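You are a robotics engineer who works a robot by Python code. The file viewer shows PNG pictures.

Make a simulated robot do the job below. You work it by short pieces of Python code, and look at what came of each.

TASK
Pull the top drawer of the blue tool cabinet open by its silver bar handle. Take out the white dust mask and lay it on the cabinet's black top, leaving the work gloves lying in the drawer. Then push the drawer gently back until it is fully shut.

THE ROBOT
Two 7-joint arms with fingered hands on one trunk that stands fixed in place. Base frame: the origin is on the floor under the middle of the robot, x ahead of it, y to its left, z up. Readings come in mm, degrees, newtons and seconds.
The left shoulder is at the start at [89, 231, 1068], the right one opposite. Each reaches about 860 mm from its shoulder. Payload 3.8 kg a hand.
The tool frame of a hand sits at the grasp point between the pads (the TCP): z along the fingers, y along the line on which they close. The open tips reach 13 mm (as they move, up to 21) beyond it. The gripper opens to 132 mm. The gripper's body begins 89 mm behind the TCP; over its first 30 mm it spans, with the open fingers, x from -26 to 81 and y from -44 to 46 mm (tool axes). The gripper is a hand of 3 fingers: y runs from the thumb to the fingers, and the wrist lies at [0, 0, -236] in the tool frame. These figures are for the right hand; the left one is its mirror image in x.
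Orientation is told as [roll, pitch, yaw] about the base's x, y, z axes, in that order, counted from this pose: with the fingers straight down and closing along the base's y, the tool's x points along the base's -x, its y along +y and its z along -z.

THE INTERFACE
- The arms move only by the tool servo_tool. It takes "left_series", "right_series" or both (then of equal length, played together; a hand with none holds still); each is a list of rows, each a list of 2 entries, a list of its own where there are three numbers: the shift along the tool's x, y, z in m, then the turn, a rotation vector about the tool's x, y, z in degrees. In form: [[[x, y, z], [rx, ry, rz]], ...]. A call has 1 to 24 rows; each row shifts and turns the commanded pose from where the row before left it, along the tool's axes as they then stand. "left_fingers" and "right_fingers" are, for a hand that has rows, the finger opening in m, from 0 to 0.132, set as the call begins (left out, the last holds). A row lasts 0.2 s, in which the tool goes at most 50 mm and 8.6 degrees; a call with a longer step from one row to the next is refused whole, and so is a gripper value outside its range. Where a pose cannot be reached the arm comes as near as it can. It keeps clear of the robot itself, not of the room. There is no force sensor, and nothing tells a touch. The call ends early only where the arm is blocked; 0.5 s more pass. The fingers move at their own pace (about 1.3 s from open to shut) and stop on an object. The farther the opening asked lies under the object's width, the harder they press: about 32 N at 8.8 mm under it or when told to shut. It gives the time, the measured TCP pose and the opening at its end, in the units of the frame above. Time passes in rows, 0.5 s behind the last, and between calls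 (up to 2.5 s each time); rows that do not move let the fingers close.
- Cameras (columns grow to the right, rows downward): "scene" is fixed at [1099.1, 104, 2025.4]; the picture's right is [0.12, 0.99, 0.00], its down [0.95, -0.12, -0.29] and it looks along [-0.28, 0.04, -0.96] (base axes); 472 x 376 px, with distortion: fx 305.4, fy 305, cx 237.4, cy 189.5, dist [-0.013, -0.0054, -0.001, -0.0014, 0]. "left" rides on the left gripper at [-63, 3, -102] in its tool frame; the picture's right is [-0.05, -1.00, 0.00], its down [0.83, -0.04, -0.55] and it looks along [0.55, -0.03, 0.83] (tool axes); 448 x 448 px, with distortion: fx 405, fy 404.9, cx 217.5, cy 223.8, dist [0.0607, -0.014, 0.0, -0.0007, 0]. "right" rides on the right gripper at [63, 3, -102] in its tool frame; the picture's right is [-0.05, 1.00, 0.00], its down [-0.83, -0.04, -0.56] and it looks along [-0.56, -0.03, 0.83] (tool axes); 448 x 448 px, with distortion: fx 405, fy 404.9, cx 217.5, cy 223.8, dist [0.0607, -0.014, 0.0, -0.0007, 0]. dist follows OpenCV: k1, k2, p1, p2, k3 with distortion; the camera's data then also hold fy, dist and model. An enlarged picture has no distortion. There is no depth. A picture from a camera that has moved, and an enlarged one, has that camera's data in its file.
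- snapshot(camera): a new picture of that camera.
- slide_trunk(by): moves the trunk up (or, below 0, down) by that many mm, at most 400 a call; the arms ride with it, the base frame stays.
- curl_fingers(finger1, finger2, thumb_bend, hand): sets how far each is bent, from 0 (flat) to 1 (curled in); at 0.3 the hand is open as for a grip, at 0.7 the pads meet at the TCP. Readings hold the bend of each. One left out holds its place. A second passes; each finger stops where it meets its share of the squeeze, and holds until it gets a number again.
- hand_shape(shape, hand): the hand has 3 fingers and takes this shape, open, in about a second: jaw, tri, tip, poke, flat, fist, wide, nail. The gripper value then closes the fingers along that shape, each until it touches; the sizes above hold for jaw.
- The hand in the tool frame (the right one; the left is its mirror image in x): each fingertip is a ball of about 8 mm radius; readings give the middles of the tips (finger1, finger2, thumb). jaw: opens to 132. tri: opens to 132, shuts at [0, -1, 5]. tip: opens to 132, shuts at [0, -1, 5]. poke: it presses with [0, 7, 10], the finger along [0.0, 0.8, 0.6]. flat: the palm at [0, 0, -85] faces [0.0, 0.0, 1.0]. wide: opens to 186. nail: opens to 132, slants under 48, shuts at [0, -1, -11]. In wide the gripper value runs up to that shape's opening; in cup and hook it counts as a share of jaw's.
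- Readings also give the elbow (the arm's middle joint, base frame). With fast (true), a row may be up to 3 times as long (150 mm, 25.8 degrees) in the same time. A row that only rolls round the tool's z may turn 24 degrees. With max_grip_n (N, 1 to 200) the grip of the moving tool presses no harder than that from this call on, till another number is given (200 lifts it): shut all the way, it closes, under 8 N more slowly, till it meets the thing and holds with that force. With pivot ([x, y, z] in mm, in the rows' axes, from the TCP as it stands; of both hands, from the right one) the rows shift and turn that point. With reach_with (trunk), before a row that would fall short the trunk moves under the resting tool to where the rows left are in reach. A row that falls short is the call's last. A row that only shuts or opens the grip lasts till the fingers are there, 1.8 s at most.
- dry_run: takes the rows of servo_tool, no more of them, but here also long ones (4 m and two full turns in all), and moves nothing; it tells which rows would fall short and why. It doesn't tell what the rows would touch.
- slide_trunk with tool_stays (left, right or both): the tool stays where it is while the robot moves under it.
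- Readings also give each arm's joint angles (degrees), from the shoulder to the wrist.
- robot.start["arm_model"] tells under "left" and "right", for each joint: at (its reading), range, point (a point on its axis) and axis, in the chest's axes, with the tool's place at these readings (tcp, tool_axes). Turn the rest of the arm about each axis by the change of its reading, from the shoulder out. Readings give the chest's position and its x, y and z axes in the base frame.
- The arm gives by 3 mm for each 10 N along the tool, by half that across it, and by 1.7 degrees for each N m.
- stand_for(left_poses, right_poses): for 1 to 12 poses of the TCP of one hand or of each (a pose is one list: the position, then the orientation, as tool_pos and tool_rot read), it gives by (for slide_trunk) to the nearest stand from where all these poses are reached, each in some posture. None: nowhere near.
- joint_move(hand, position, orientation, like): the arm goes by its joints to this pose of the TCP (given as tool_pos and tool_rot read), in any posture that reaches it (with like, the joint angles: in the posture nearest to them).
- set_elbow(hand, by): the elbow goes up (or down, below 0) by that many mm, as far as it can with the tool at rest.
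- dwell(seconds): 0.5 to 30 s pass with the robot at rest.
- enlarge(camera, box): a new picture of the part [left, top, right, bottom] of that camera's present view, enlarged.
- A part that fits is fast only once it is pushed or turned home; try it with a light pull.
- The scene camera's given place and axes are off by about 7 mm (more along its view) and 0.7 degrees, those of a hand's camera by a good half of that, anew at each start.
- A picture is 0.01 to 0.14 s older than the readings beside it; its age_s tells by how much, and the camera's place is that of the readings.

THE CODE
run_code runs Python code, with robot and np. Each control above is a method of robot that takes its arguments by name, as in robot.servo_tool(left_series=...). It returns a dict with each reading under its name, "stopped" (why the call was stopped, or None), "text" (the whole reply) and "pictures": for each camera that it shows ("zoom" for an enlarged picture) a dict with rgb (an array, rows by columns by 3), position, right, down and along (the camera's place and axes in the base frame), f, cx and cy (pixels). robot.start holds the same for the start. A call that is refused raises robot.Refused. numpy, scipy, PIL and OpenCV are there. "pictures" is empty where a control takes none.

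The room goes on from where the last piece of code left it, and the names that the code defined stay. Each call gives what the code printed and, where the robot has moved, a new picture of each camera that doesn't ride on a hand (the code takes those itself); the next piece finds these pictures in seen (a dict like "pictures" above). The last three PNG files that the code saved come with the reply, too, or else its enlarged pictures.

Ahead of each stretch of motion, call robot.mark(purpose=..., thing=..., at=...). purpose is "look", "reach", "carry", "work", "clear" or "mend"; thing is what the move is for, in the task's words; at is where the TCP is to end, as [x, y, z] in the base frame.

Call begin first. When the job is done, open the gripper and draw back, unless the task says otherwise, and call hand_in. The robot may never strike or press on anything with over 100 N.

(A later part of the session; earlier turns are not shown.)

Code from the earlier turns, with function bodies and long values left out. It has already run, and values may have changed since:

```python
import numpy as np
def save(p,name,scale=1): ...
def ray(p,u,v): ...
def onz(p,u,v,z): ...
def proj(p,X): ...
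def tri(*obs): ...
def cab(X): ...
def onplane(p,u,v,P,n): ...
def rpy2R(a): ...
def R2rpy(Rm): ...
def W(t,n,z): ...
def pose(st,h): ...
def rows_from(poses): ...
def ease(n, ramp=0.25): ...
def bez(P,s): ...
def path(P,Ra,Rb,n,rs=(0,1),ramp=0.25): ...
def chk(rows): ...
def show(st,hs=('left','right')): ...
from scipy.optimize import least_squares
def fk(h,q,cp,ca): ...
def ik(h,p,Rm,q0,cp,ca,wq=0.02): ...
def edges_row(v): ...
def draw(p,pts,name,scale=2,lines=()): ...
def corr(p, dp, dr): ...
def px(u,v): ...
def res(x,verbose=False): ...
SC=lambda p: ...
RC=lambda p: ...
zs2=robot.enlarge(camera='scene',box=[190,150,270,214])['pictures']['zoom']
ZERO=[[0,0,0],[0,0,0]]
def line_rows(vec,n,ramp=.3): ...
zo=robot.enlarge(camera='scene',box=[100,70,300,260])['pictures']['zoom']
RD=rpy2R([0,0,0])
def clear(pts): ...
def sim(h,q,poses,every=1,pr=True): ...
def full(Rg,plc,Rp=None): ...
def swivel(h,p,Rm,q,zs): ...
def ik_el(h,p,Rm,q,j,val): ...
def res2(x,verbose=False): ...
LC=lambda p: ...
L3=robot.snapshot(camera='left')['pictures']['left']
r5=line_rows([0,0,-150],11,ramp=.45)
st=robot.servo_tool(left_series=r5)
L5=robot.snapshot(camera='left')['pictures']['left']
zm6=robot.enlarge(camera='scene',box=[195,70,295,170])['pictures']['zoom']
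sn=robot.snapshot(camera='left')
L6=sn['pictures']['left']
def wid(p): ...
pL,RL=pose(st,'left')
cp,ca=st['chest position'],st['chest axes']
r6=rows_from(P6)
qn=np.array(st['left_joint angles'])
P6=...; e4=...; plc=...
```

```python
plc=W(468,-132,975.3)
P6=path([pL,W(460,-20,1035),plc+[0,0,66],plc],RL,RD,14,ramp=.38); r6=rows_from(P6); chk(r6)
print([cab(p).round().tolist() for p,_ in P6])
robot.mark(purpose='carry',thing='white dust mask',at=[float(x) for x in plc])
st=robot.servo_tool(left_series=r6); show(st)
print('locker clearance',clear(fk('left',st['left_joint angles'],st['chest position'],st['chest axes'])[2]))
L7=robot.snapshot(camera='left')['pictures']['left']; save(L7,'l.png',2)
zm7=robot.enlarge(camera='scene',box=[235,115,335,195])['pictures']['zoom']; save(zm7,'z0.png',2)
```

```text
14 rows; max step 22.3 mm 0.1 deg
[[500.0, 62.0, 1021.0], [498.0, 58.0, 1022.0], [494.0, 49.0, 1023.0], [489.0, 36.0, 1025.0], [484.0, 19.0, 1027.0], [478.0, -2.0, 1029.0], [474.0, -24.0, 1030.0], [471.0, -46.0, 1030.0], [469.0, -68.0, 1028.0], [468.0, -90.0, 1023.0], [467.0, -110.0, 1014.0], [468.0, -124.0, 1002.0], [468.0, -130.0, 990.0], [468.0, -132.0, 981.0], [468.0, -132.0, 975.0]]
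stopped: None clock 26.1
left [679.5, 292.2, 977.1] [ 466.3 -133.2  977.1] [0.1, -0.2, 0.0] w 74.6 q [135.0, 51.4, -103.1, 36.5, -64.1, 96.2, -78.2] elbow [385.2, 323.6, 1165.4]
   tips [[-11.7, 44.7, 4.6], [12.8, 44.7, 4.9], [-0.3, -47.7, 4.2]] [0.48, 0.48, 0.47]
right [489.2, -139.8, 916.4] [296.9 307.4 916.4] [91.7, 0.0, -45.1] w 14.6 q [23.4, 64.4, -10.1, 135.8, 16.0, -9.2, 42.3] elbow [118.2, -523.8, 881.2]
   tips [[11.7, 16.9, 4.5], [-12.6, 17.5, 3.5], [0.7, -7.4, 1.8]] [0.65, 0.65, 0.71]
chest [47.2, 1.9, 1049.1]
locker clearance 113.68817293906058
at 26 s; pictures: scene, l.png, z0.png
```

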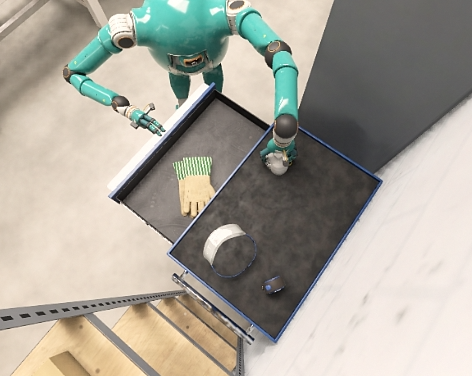

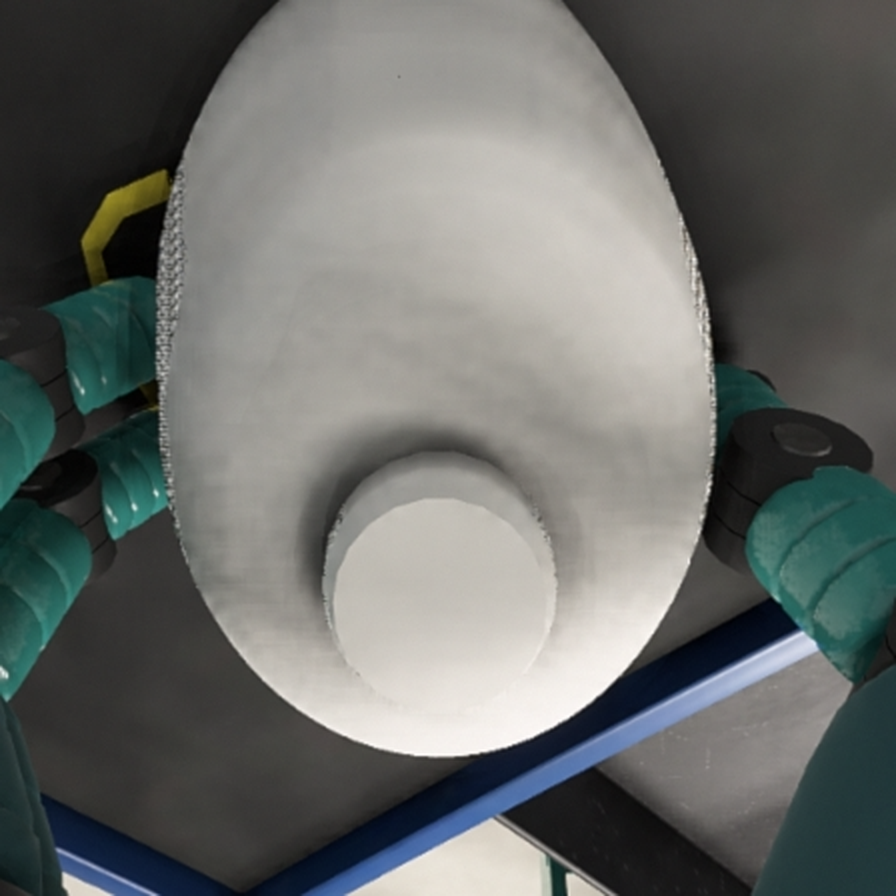

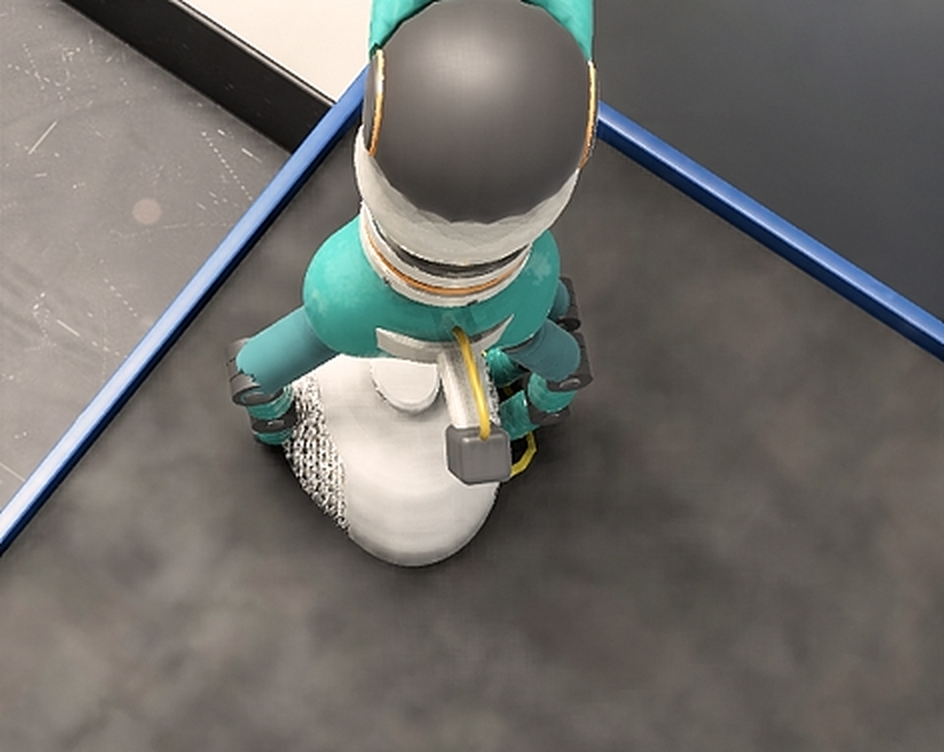

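```python
robot.mark(purpose='clear',thing='white dust mask',at=[float(x) for x in W(475,-30,1095)])
st=robot.servo_tool(left_series=[[[0,0,0.002],[0,0,0]],ZERO,ZERO],left_fingers=0.132); show(st,['left'])
L8=robot.snapshot(camera='left')['pictures']['left']; save(L8,'l.png',2)
zm8=robot.enlarge(camera='scene',box=[235,115,335,195])['pictures']['zoom']; save(zm8,'z0.png',2)
```

```text
stopped: None clock 27.4
left [680.1, 292.5, 972.7] [ 466.  -133.9  972.7] [0.2, -0.1, 0.0] w 131.6 q [134.6, 51.4, -103.1, 36.5, -64.1, 95.9, -78.2] elbow [384.7, 324.3, 1163.3]
   tips [[-11.6, 76.0, 3.9], [11.9, 85.3, 0.8], [-0.4, -76.7, 2.5]] [0.28, 0.19, 0.31]
chest [47.4, 1.9, 1048.9]
at 28 s; pictures: scene, l.png, z0.png
```

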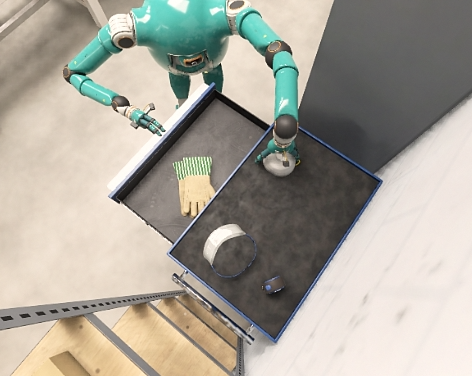

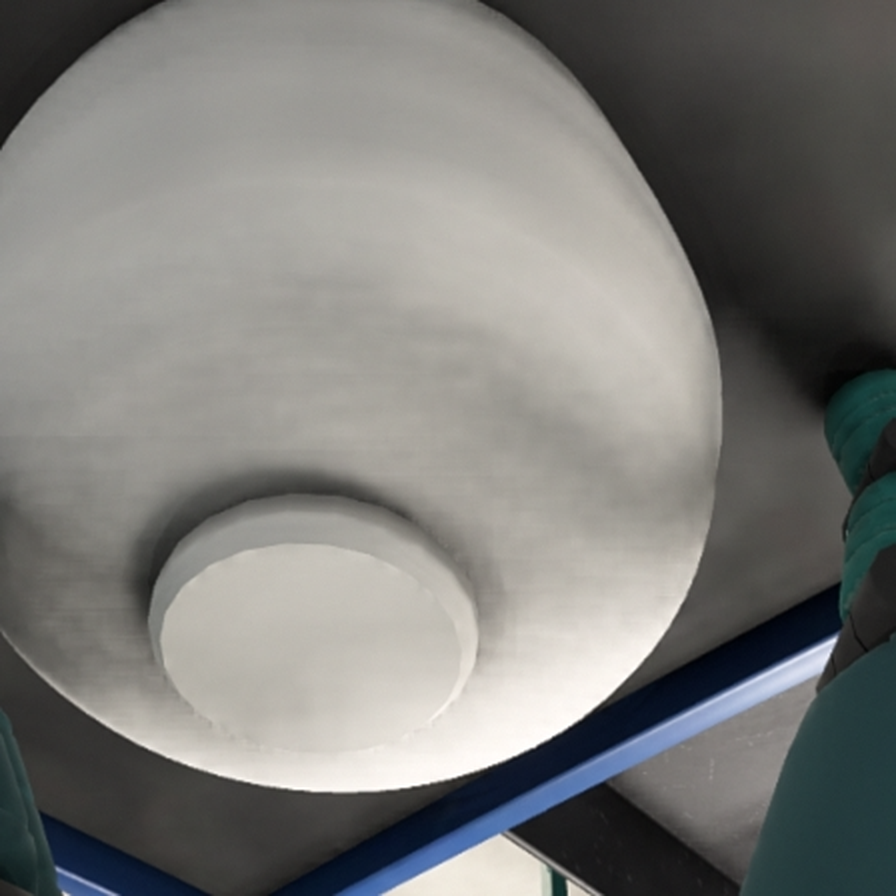

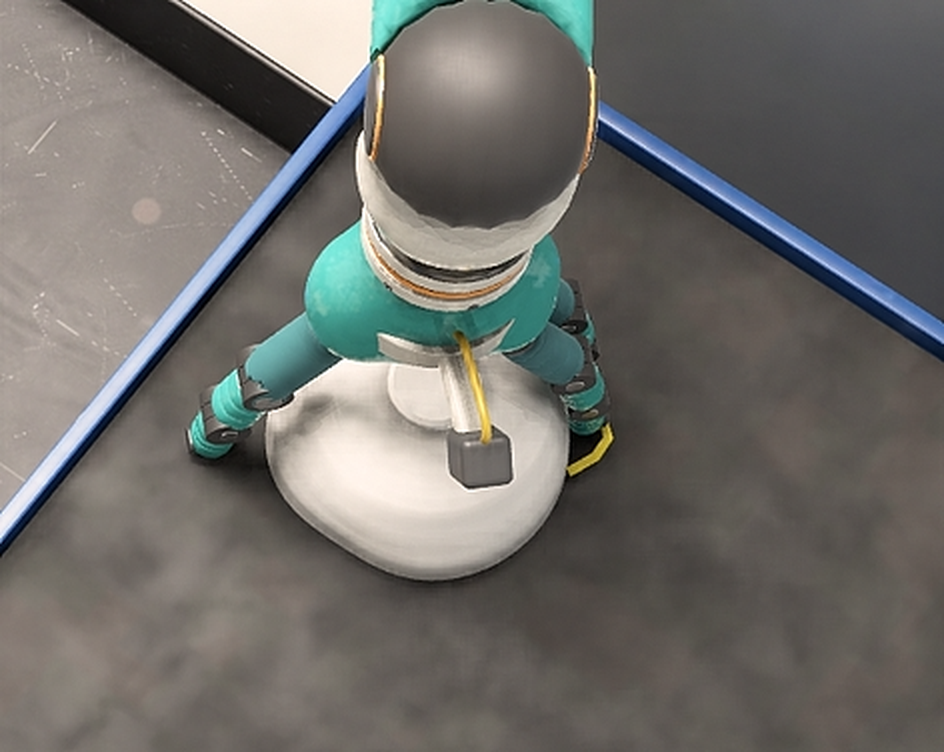

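```python
d=robot.dry_run(left_series=[ZERO]); print(d['text'])
L9=robot.snapshot(camera='left')['pictures']['left']; save(L9,'l.png',2)
zm9=robot.enlarge(camera='scene',box=[250,135,320,191])['pictures']['zoom']; save(zm9,'z0.png',2)
```

```text
every row is in reach
left fingertips at the last pose, as now bent (base frame): [[691.0, 366.0, 968.0], [667.0, 365.0, 968.0], [679.0, 217.0, 969.0]]
at 28 s; pictures: scene, l.png, z0.png
```

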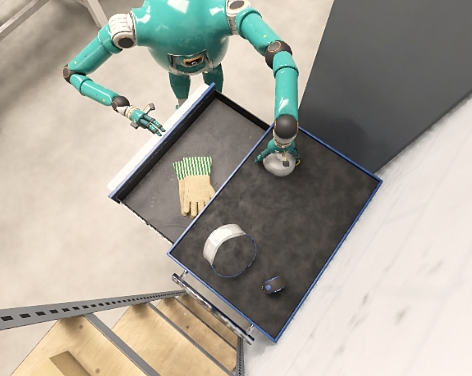

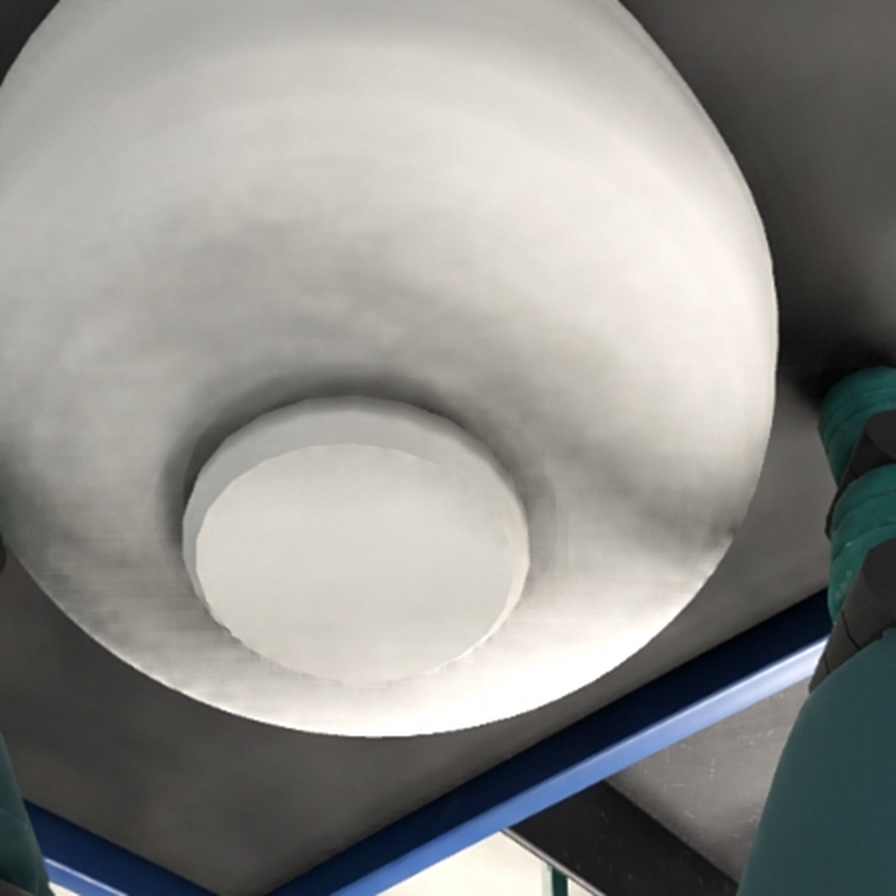

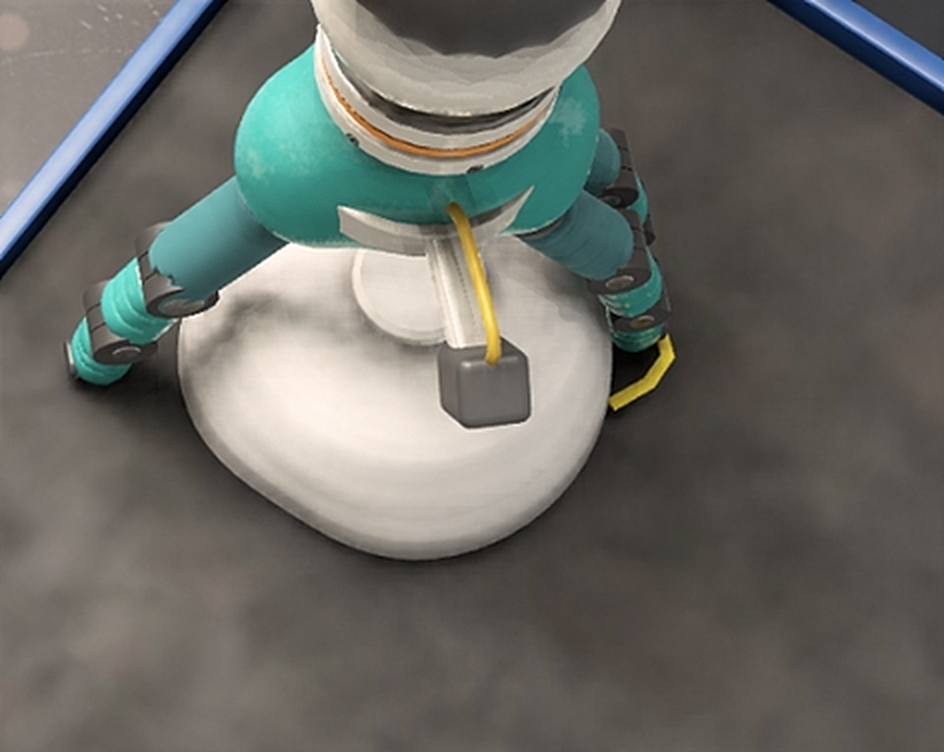

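```python
L10=robot.snapshot(camera='left')['pictures']['left']; save(L10,'l.png',2)
zm10=robot.enlarge(camera='scene',box=[250,135,320,191])['pictures']['zoom']; save(zm10,'z0.png',2)
def valve_fit(p,pts,rad=None):
    # horizontal-ish circle fit: centre, radius fixed
    def f(x):
        c=x[:3]; nrm=np.array([x[3],x[4],1.]); nrm/=np.linalg.norm(nrm); r_=x[5]
        return np.r_[[np.linalg.norm(onplane(p,*px(u,v),c,nrm)-c)-r_ for u,v in pts],x[3]*3,x[4]*3,(r_-rad)*10]
    c0=p['position']+ray(p,*px(*np.mean(pts,0)))[1]*80
    return least_squares(f,np.r_[c0,0,0,rad]).x.round(2)
print('in drawer',valve_fit(LC(L3),[(268,595),(310,520),(410,489),(510,515),(570,597),(525,672),(420,700),(315,672)],16.1))
print('release',valve_fit(LC(L8),[(160,645),(200,575),(305,543),(410,570),(462,650),(420,722),(320,752),(210,722)],16.1))
print('now',valve_fit(LC(L9),[(196,556),(240,478),(355,443),(470,472),(529,558),(480,645),(365,682),(245,645)],16.1))
```

```text
in drawer [ 5.2399e+02  1.7593e+02  9.1508e+02 -5.0000e-02  1.0000e-02  1.6100e+01]
release [ 6.78600e+02  3.02890e+02  1.01848e+03  1.00000e-02 -4.00000e-02
  1.61000e+01]
now [ 6.9206e+02  2.9735e+02  1.0203e+03 -4.0000e-02 -4.0000e-02  1.6100e+01]
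at 28 s; pictures: l.png, z0.png
```

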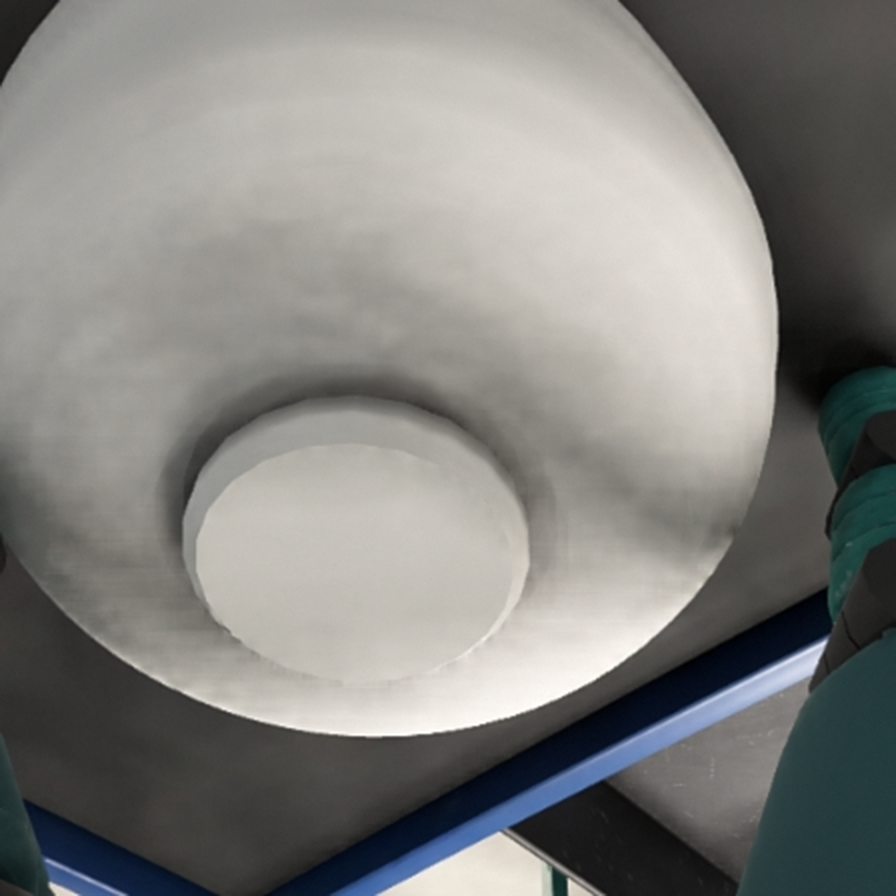

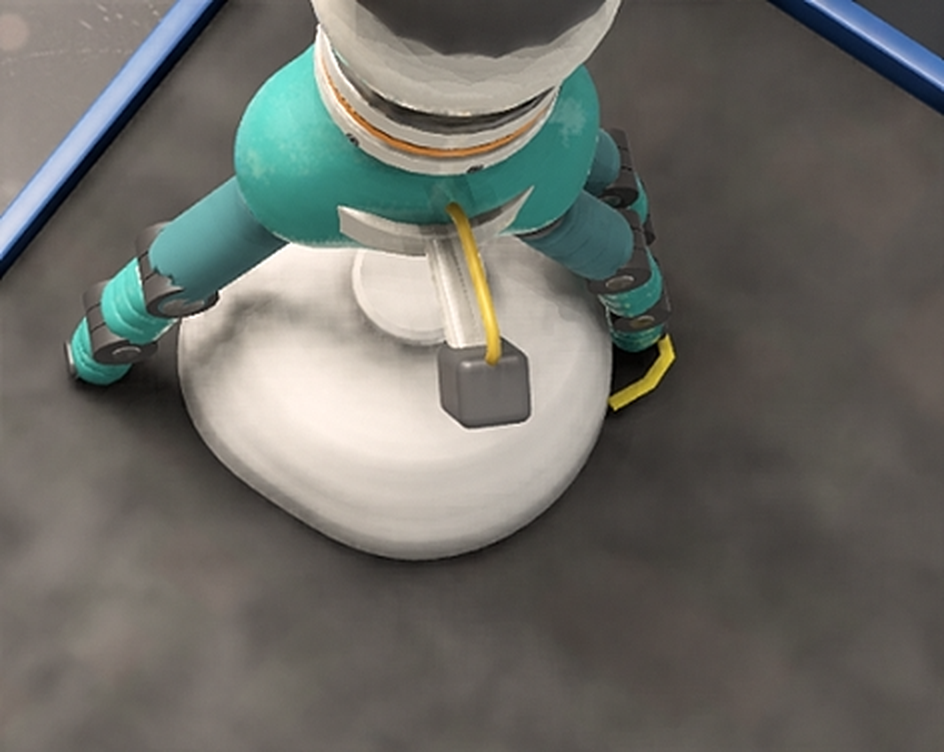

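```python
pL,RL=pose(st,'left'); qn=np.array(st['left_joint angles']); cp,ca=st['chest position'],st['chest axes']
endL=W(465,-15,1095)
P8=path([pL,pL+[0,6,60],pL+[-20,0,105],endL],RL,RL,11,ramp=.4); r8=rows_from(P8); chk(r8)
for p,_ in P8: print(p.round())
sim('left',qn,P8,every=2)
for q3 in (-95,-85):
    q=qn.copy(); out=[]
    for p,Rm in P8:
        q=ik_el('left',p,Rm,q,2,q3); out.append(round(clear(fk('left',q,cp,ca)[2])))
    print(q3,out)
print(robot.dry_run(left_series=r8)['text'])
```

```text
11 rows; max step 24.8 mm 0.0 deg
[680. 292. 973.]
[680. 293. 979.]
[679. 294. 991.]
[ 677.  294. 1009.]
[ 671.  291. 1031.]
[ 661.  283. 1052.]
[ 647.  269. 1068.]
[ 633.  253. 1080.]
[ 619.  236. 1087.]
[ 608.  222. 1092.]
[ 601.  213. 1094.]
[ 597.  207. 1095.]
[ 466. -134.  973.] [ 135.   51. -103.   37.  -64.   96.  -78.] 0.0 elbow [ 386.  327. 1164.] [699.  49.] clear 114
[ 468. -134.  991.] [ 136.   50. -103.   33.  -64.   99.  -80.] 0.0 elbow [ 387.  319. 1170.] [693.  54.] clear 122
[ 471. -127. 1031.] [ 139.   48. -103.   29.  -64.  103.  -81.] 0.0 elbow [ 383.  307. 1186.] [687.  65.] clear 134
[ 473.  -94. 1068.] [ 145.   52. -103.   38.  -63.  105.  -74.] 0.0 elbow [ 367.  320. 1213.] [707.  67.] clear 124
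[ 470.  -50. 1087.] [ 149.   55. -102.   50.  -62.  105.  -65.] 0.0 elbow [ 351.  333. 1232.] [728.  69.] clear 115
[ 466.  -21. 1094.] [ 151.   56. -101.   57.  -60.  105.  -59.] 0.0 elbow [ 344.  337. 1240.] [736.  72.] clear 115
[ 465.  -15. 1095.] [ 151.   56. -101.   58.  -60.  105.  -58.] 0.0 elbow [ 343.  337. 1242.] [737.  72.] clear 115
-95 [110, 113, 119, 127, 132, 128, 120, 114, 111, 110, 110, 110]
-85 [108, 111, 117, 125, 130, 126, 117, 110, 106, 105, 104, 104]
every row is in reach
left fingertips at the last pose, as now bent (base frame): [[609.0, 281.0, 1090.0], [585.0, 280.0, 1090.0], [596.0, 132.0, 1091.0]]
at 28 s; pictures: scene
```

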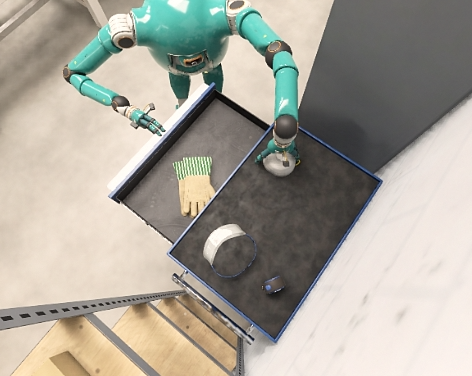

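```python
robot.mark(purpose='clear',thing='white dust mask',at=[float(x) for x in endL])
st=robot.servo_tool(left_series=r8); show(st)
zo2=robot.enlarge(camera='scene',box=[100,70,340,260])['pictures']['zoom']; save(zo2,'z0.png',2)
zm11=robot.enlarge(camera='scene',box=[250,135,320,191])['pictures']['zoom']; save(zm11,'z1.png',2)
R6=robot.snapshot(camera='right')['pictures']['right']; save(R6,'r.png',2)
print('handle now',[cab(onz(SC(zo),*px(u,v),927.4)).round(1) for u,v in [(488,52),(105,459)]])
```

```text
stopped: None clock 31.3
left [597.9, 208.4, 1096.5] [ 465.1  -16.3 1096.5] [0.1, -0.2, 0.0] w 131.8 q [153.2, 56.0, -104.1, 57.4, -57.8, 103.9, -58.8] elbow [337.0, 333.4, 1246.2]
   tips [[-11.7, 74.6, 5.7], [12.8, 73.0, 5.8], [0.4, -75.3, 3.7]] [0.3, 0.3, 0.3]
right [489.3, -139.7, 916.8] [296.9 307.2 916.8] [91.7, 0.0, -45.1] w 14.5 q [23.6, 64.7, -9.4, 136.3, 16.3, -9.6, 42.6] elbow [119.2, -525.8, 876.8]
   tips [[11.8, 16.9, 3.1], [-11.3, 16.8, 3.1], [-0.1, -5.7, 1.4]] [0.66, 0.66, 0.71]
chest [46.8, 1.3, 1046.0]
handle now [array([580.4, 320.6, 927.4]), array([  2.2, 325.4, 927.4])]
at 31 s; pictures: scene, z0.png, z1.png, r.png
```

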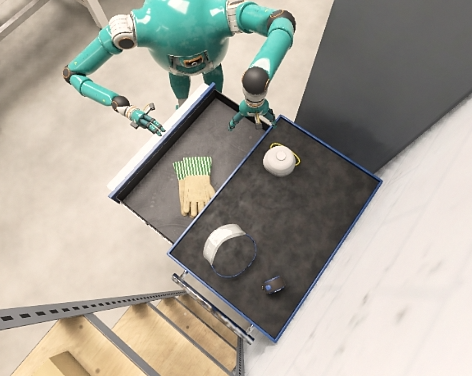

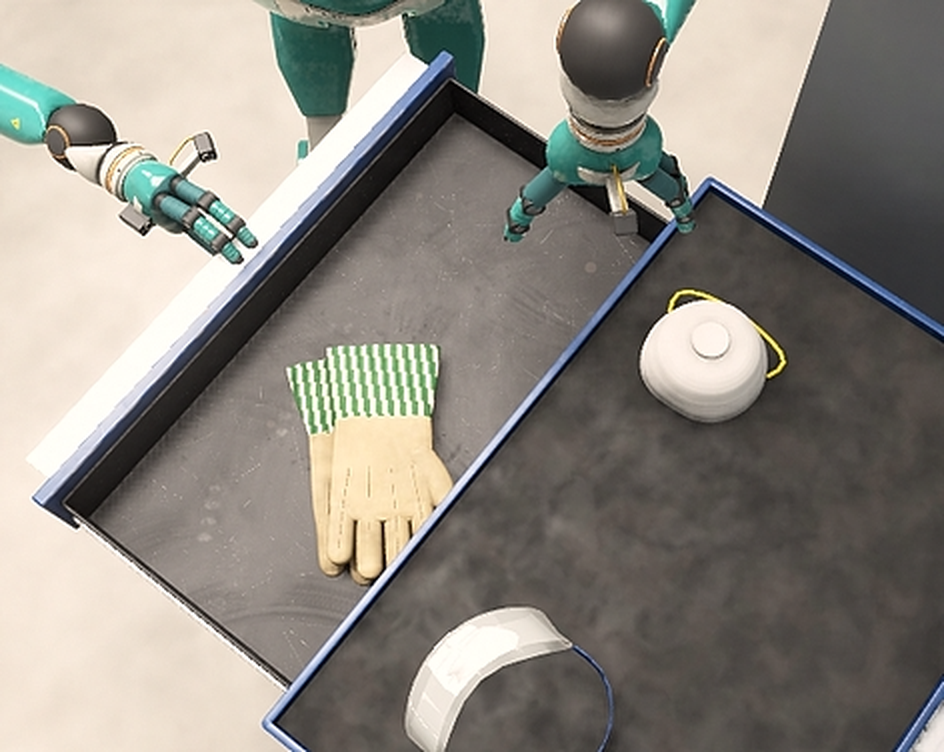

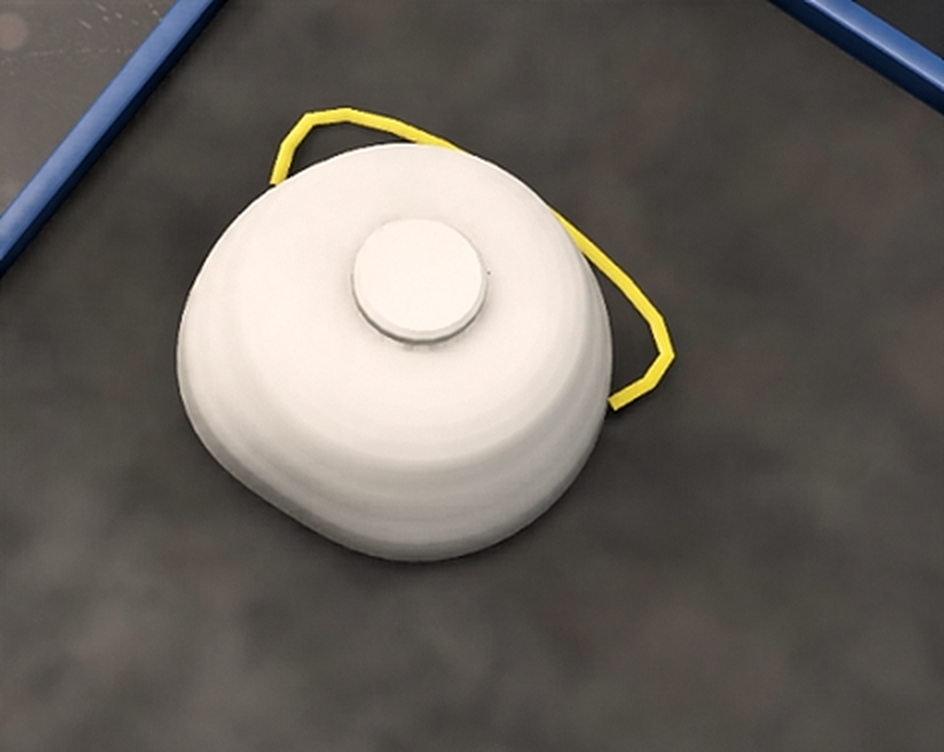

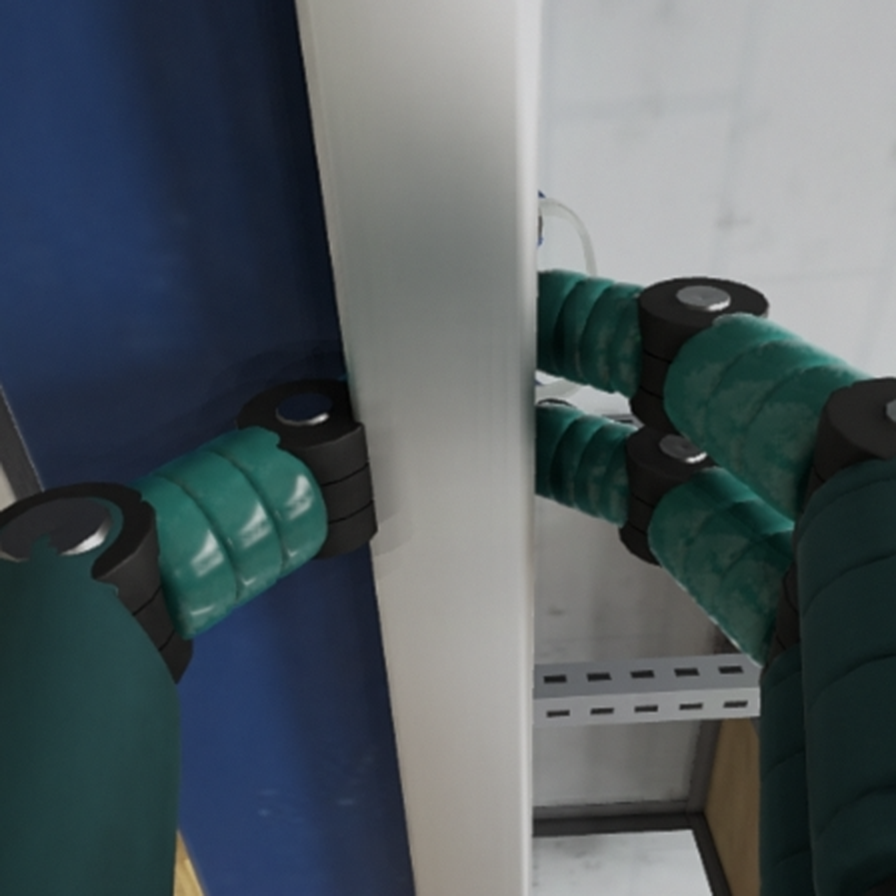

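```python
steps=[4,9,14,18,20,20,20,20,20,20,20,20,20,19,17,15,13,10,8,6,5,4,3,2]; print(sum(steps))
r9=[[[0.005*d/1000,0,d/1000],[0,0,0]] for d in steps]
robot.mark(purpose='work',thing='top drawer',at=[float(x) for x in W(296,-17,915.5)])
st=robot.servo_tool(right_series=r9); show(st,['right'])
R7=robot.snapshot(camera='right')['pictures']['right']; save(R7,'r.png',2)
z1b=robot.enlarge(camera='scene',box=[155,210,275,330])['pictures']['zoom']
zs3=robot.enlarge(camera='scene',box=[190,150,270,214])['pictures']['zoom']; save(zs3,'z0.png',2)
save(z1b,'z1.png',2)
```

```text
327
stopped: None clock 36.5
right [721.0, 91.3, 917.9] [295.2 -19.9 917.9] [92.1, 0.1, -45.1] w 14.4 q [78.7, 28.6, -39.8, 81.5, 16.3, -13.0, 33.3] elbow [354.9, -294.3, 860.5]
   tips [[11.9, 14.9, 2.5], [-11.3, 14.6, 3.1], [-0.3, -1.0, -0.6]] [0.67, 0.67, 0.74]
chest [46.9, 1.2, 1046.0]
at 36 s; pictures: scene, r.png, z0.png, z1.png
```

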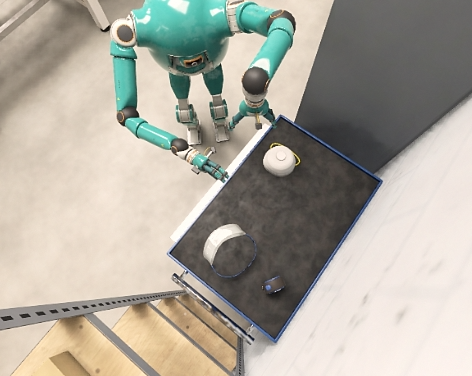

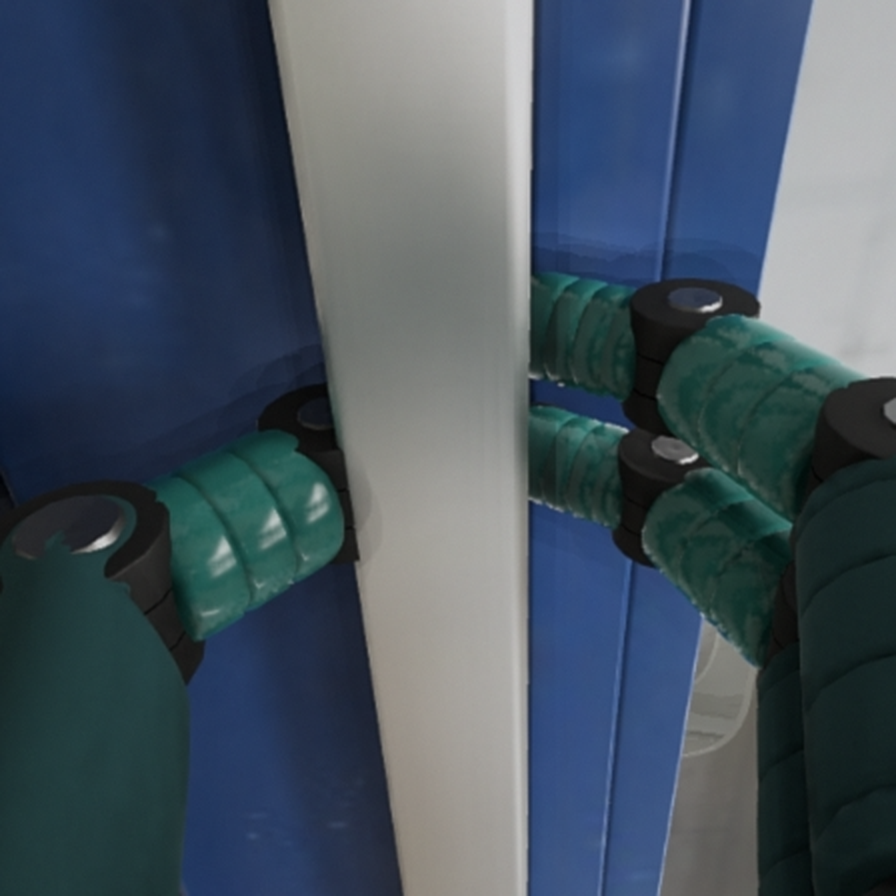

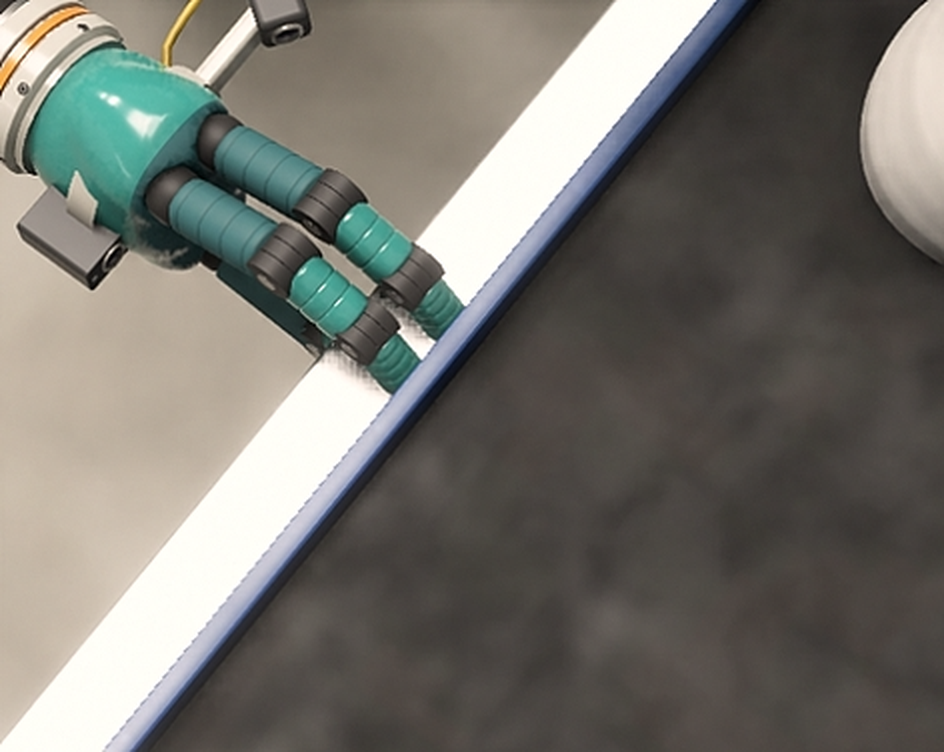

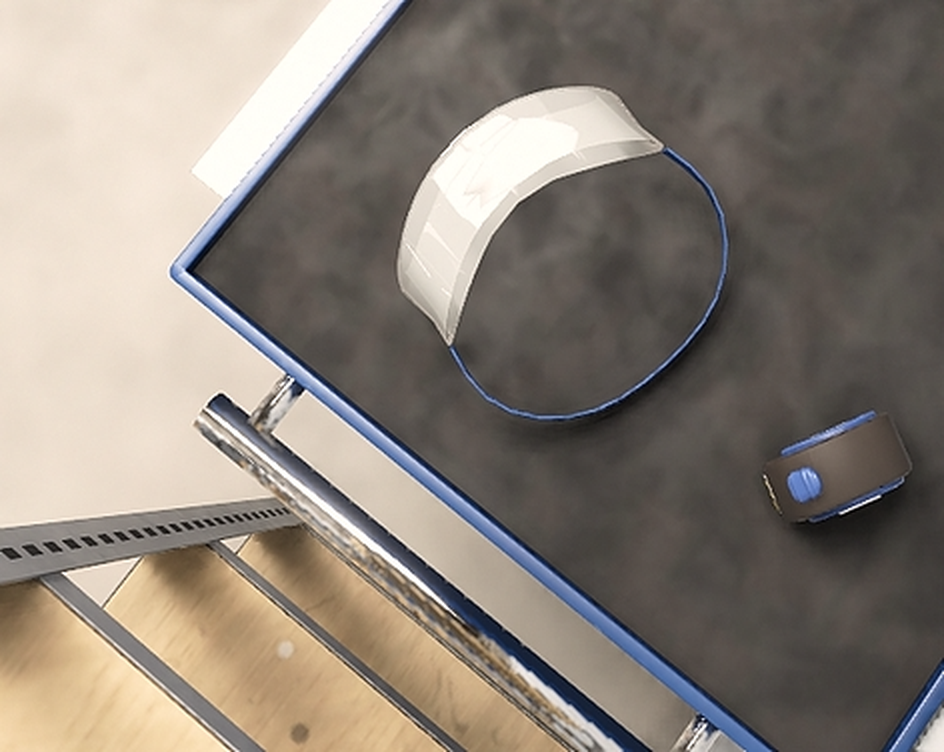

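```python
def handle_n(p,rows_):
    g_=p['rgb'].astype(float).min(2); out=[]
    for v in rows_:
        row=g_[v]; idx=np.where(row>243)[0]
        idx=[i for i in idx if i+8<len(row) and i>6 and (row[i:i+8]>240).all()]
        if not idx: continue
        i=idx[0]; lo=np.median(row[max(i-7,0):i-3]); th=(lo+252)/2
        j=i
        while row[j-1]>th: j-=1
        u=j-1+(th-row[j-1])/(row[j]-row[j-1])
        out.append(cab(onz(SC(p),u,v,927.4))[1])
    return np.round(np.median(out),2),np.round(np.std(out),2)
rws=list(range(5,70,5))+list(range(240,350,8))
print('start',handle_n(zs2,rws),'now',handle_n(zs3,rws))
pR,RR=pose(st,'right'); print([cab(pR+RR@np.array(t)).round(1) for t in st['right_fingertips']])
```

```text
start (np.float64(-0.05), np.float64(0.08)) now (np.float64(4.04), np.float64(0.12))
[array([307.1, -21.9, 932.9]), array([283.9, -22.4, 932.6]), array([295. , -19.4, 916.9])]
at 36 s; pictures: none, as the robot has not moved
```

```python
robot.mark(purpose='work',thing='top drawer',at=[float(x) for x in W(296,-25,916)])
st=robot.servo_tool(right_series=[[[0,0,d/1000],[0,0,0]] for d in (2,2,2,1)]); show(st,['right'])
R8=robot.snapshot(camera='right')['pictures']['right']; save(R8,'r.png',2)
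zs4=robot.enlarge(camera='scene',box=[190,150,270,214])['pictures']['zoom']; save(zs4,'z0.png',2)
print('now',handle_n(zs4,rws))
pR,RR=pose(st,'right'); print([cab(pR+RR@np.array(t)).round(1) for t in st['right_fingertips']])
```

```text
stopped: None clock 37.6
right [723.7, 93.5, 918.0] [294.9 -23.4 918. ] [92.2, 0.0, -45.1] w 14.5 q [79.3, 28.2, -40.1, 80.3, 16.5, -12.4, 33.2] elbow [352.2, -290.5, 862.5]
   tips [[11.9, 14.9, 2.5], [-11.7, 14.7, 2.0], [-0.3, -1.0, -0.6]] [0.67, 0.67, 0.74]
chest [46.9, -0.6, 1046.2]
now (np.float64(1.25), np.float64(0.11))
[array([306.8, -25.4, 933. ]), array([283.2, -24.8, 932.8]), array([294.6, -22.8, 917. ])]
at 38 s; pictures: scene, r.png, z0.png
```

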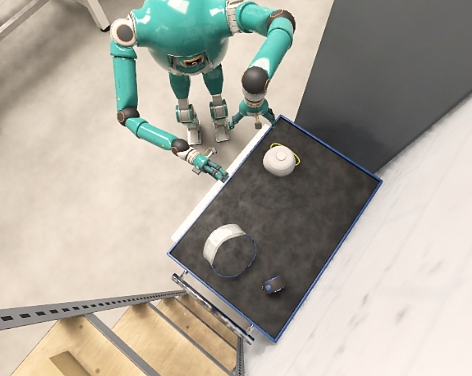

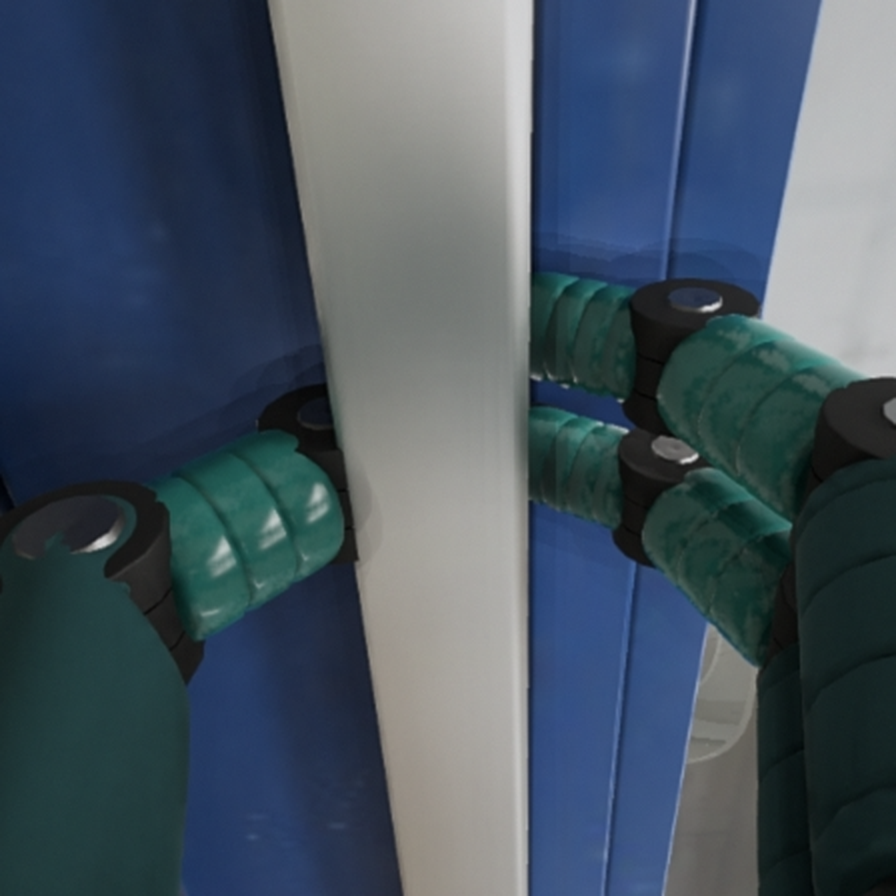

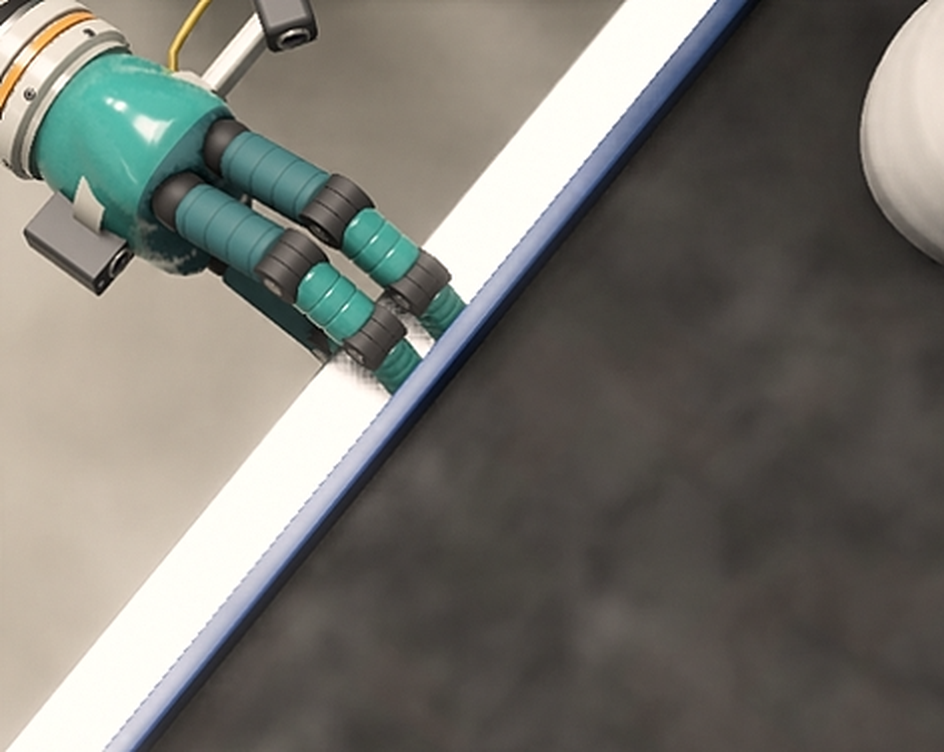

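```python
robot.mark(purpose='work',thing='top drawer',at=[float(x) for x in W(295,-19,915.5)])
st=robot.servo_tool(right_series=[[[0,0,-0.0015],[-1,0,0]],[[0,0,-0.0015],[-1.5,0,0]],[[0,0,-0.0005],[-1.5,0,0]],ZERO],right_fingers=0.058); show(st,['right'])
R9=robot.snapshot(camera='right')['pictures']['right']; save(R9,'r.png',2)
zs5=robot.enlarge(camera='scene',box=[190,150,270,214])['pictures']['zoom']; save(zs5,'z0.png',2)
print('now',handle_n(zs5,rws))
pR,RR=pose(st,'right'); print([cab(pR+RR@np.array(t)).round(1) for t in st['right_fingertips']])
```

```text
stopped: None clock 38.9
right [720.4, 89.7, 915.9] [294.5 -18.4 915.9] [93.7, -0.1, -45.2] w 59.8 q [77.3, 27.4, -38.6, 80.5, 15.0, -10.3, 32.5] elbow [349.7, -290.5, 854.7]
   tips [[12.1, 40.0, 4.3], [-12.0, 40.0, 6.3], [0.4, -36.6, 1.7]] [0.51, 0.51, 0.51]
chest [47.0, -0.7, 1046.2]
now (np.float64(-0.04), np.float64(0.11))
[array([306.7, -20.2, 956.1]), array([282.6, -22. , 956.2]), array([294.9, -22.4, 879.5])]
at 39 s; pictures: scene, r.png, z0.png
```

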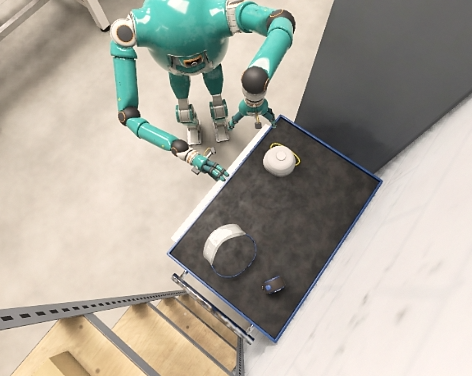

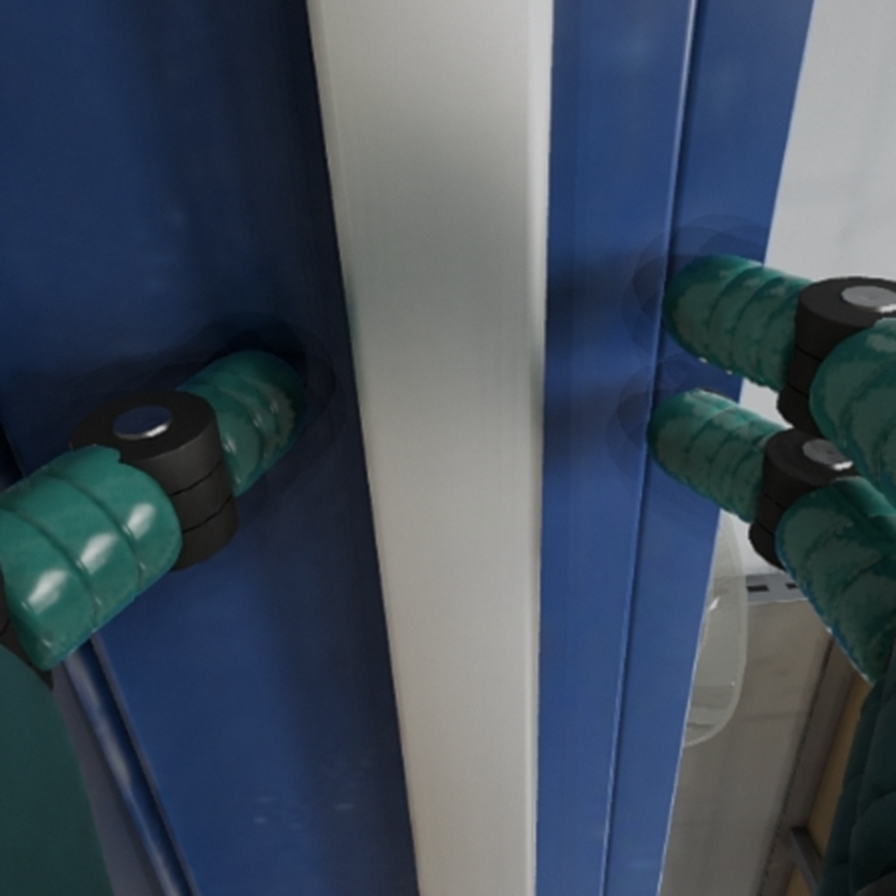

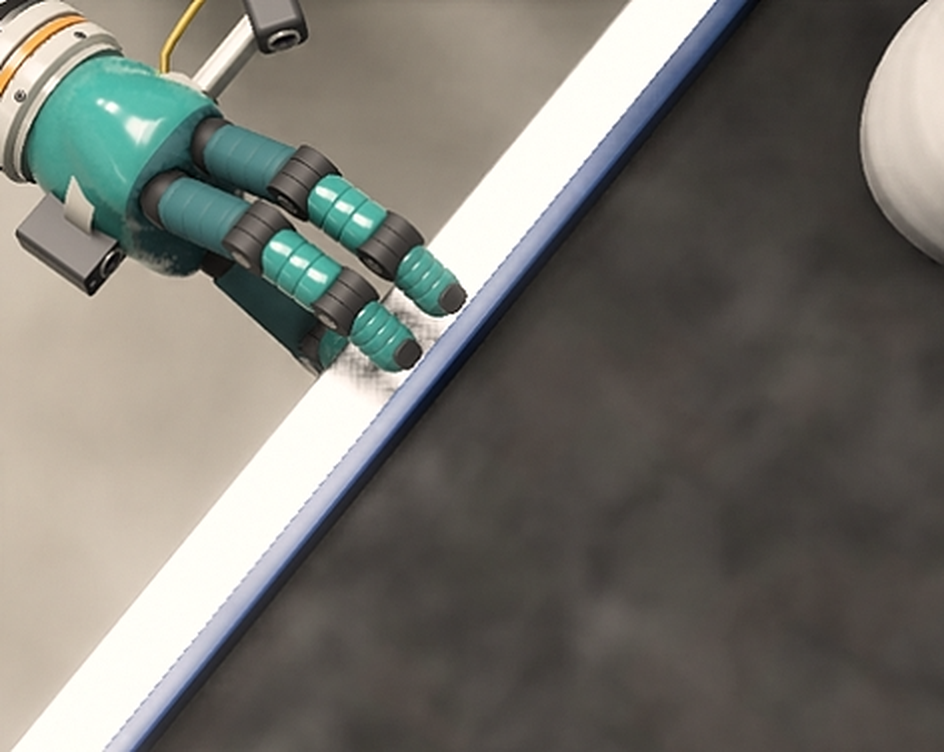

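```python
endR=W(295,130,916)
robot.mark(purpose='clear',thing="top drawer's silver bar handle",at=[float(x) for x in endR])
r10=rows_from(path([pR,endR],RR,RR,9,ramp=.4)); chk(r10)
st=robot.servo_tool(right_series=r10); show(st)
zs6=robot.enlarge(camera='scene',box=[190,150,270,214])['pictures']['zoom']
print('now',handle_n(zs6,rws))
zf=robot.enlarge(camera='scene',box=[150,100,400,360])['pictures']['zoom']; save(zf,'z0.png',2)
R10=robot.snapshot(camera='right')['pictures']['right']; save(R10,'r.png',2)
```

```text
9 rows; max step 23.2 mm 0.0 deg
stopped: None clock 41.1
left [596.3, 206.9, 1095.5] [ 465.2  -14.1 1095.5] [0.1, -0.2, 0.0] w 131.8 q [152.7, 56.1, -104.2, 57.7, -57.8, 103.5, -58.7] elbow [338.1, 335.6, 1248.6]
   tips [[-11.7, 74.6, 5.7], [12.8, 73.0, 5.8], [0.4, -75.3, 3.7]] [0.3, 0.3, 0.3]
right [619.1, -12.3, 912.8] [294.6 125.4 912.8] [94.0, 0.0, -45.1] w 57.8 q [57.0, 43.2, -31.1, 111.4, 13.7, -16.5, 35.9] elbow [266.7, -403.2, 825.1]
   tips [[11.3, 36.6, 5.1], [-12.2, 36.6, 5.3], [0.4, -37.9, 3.6]] [0.52, 0.52, 0.53]
chest [46.6, 0.1, 1049.0]
now (np.float64(-0.06), np.float64(0.11))
at 41 s; pictures: scene, z0.png, r.png
```

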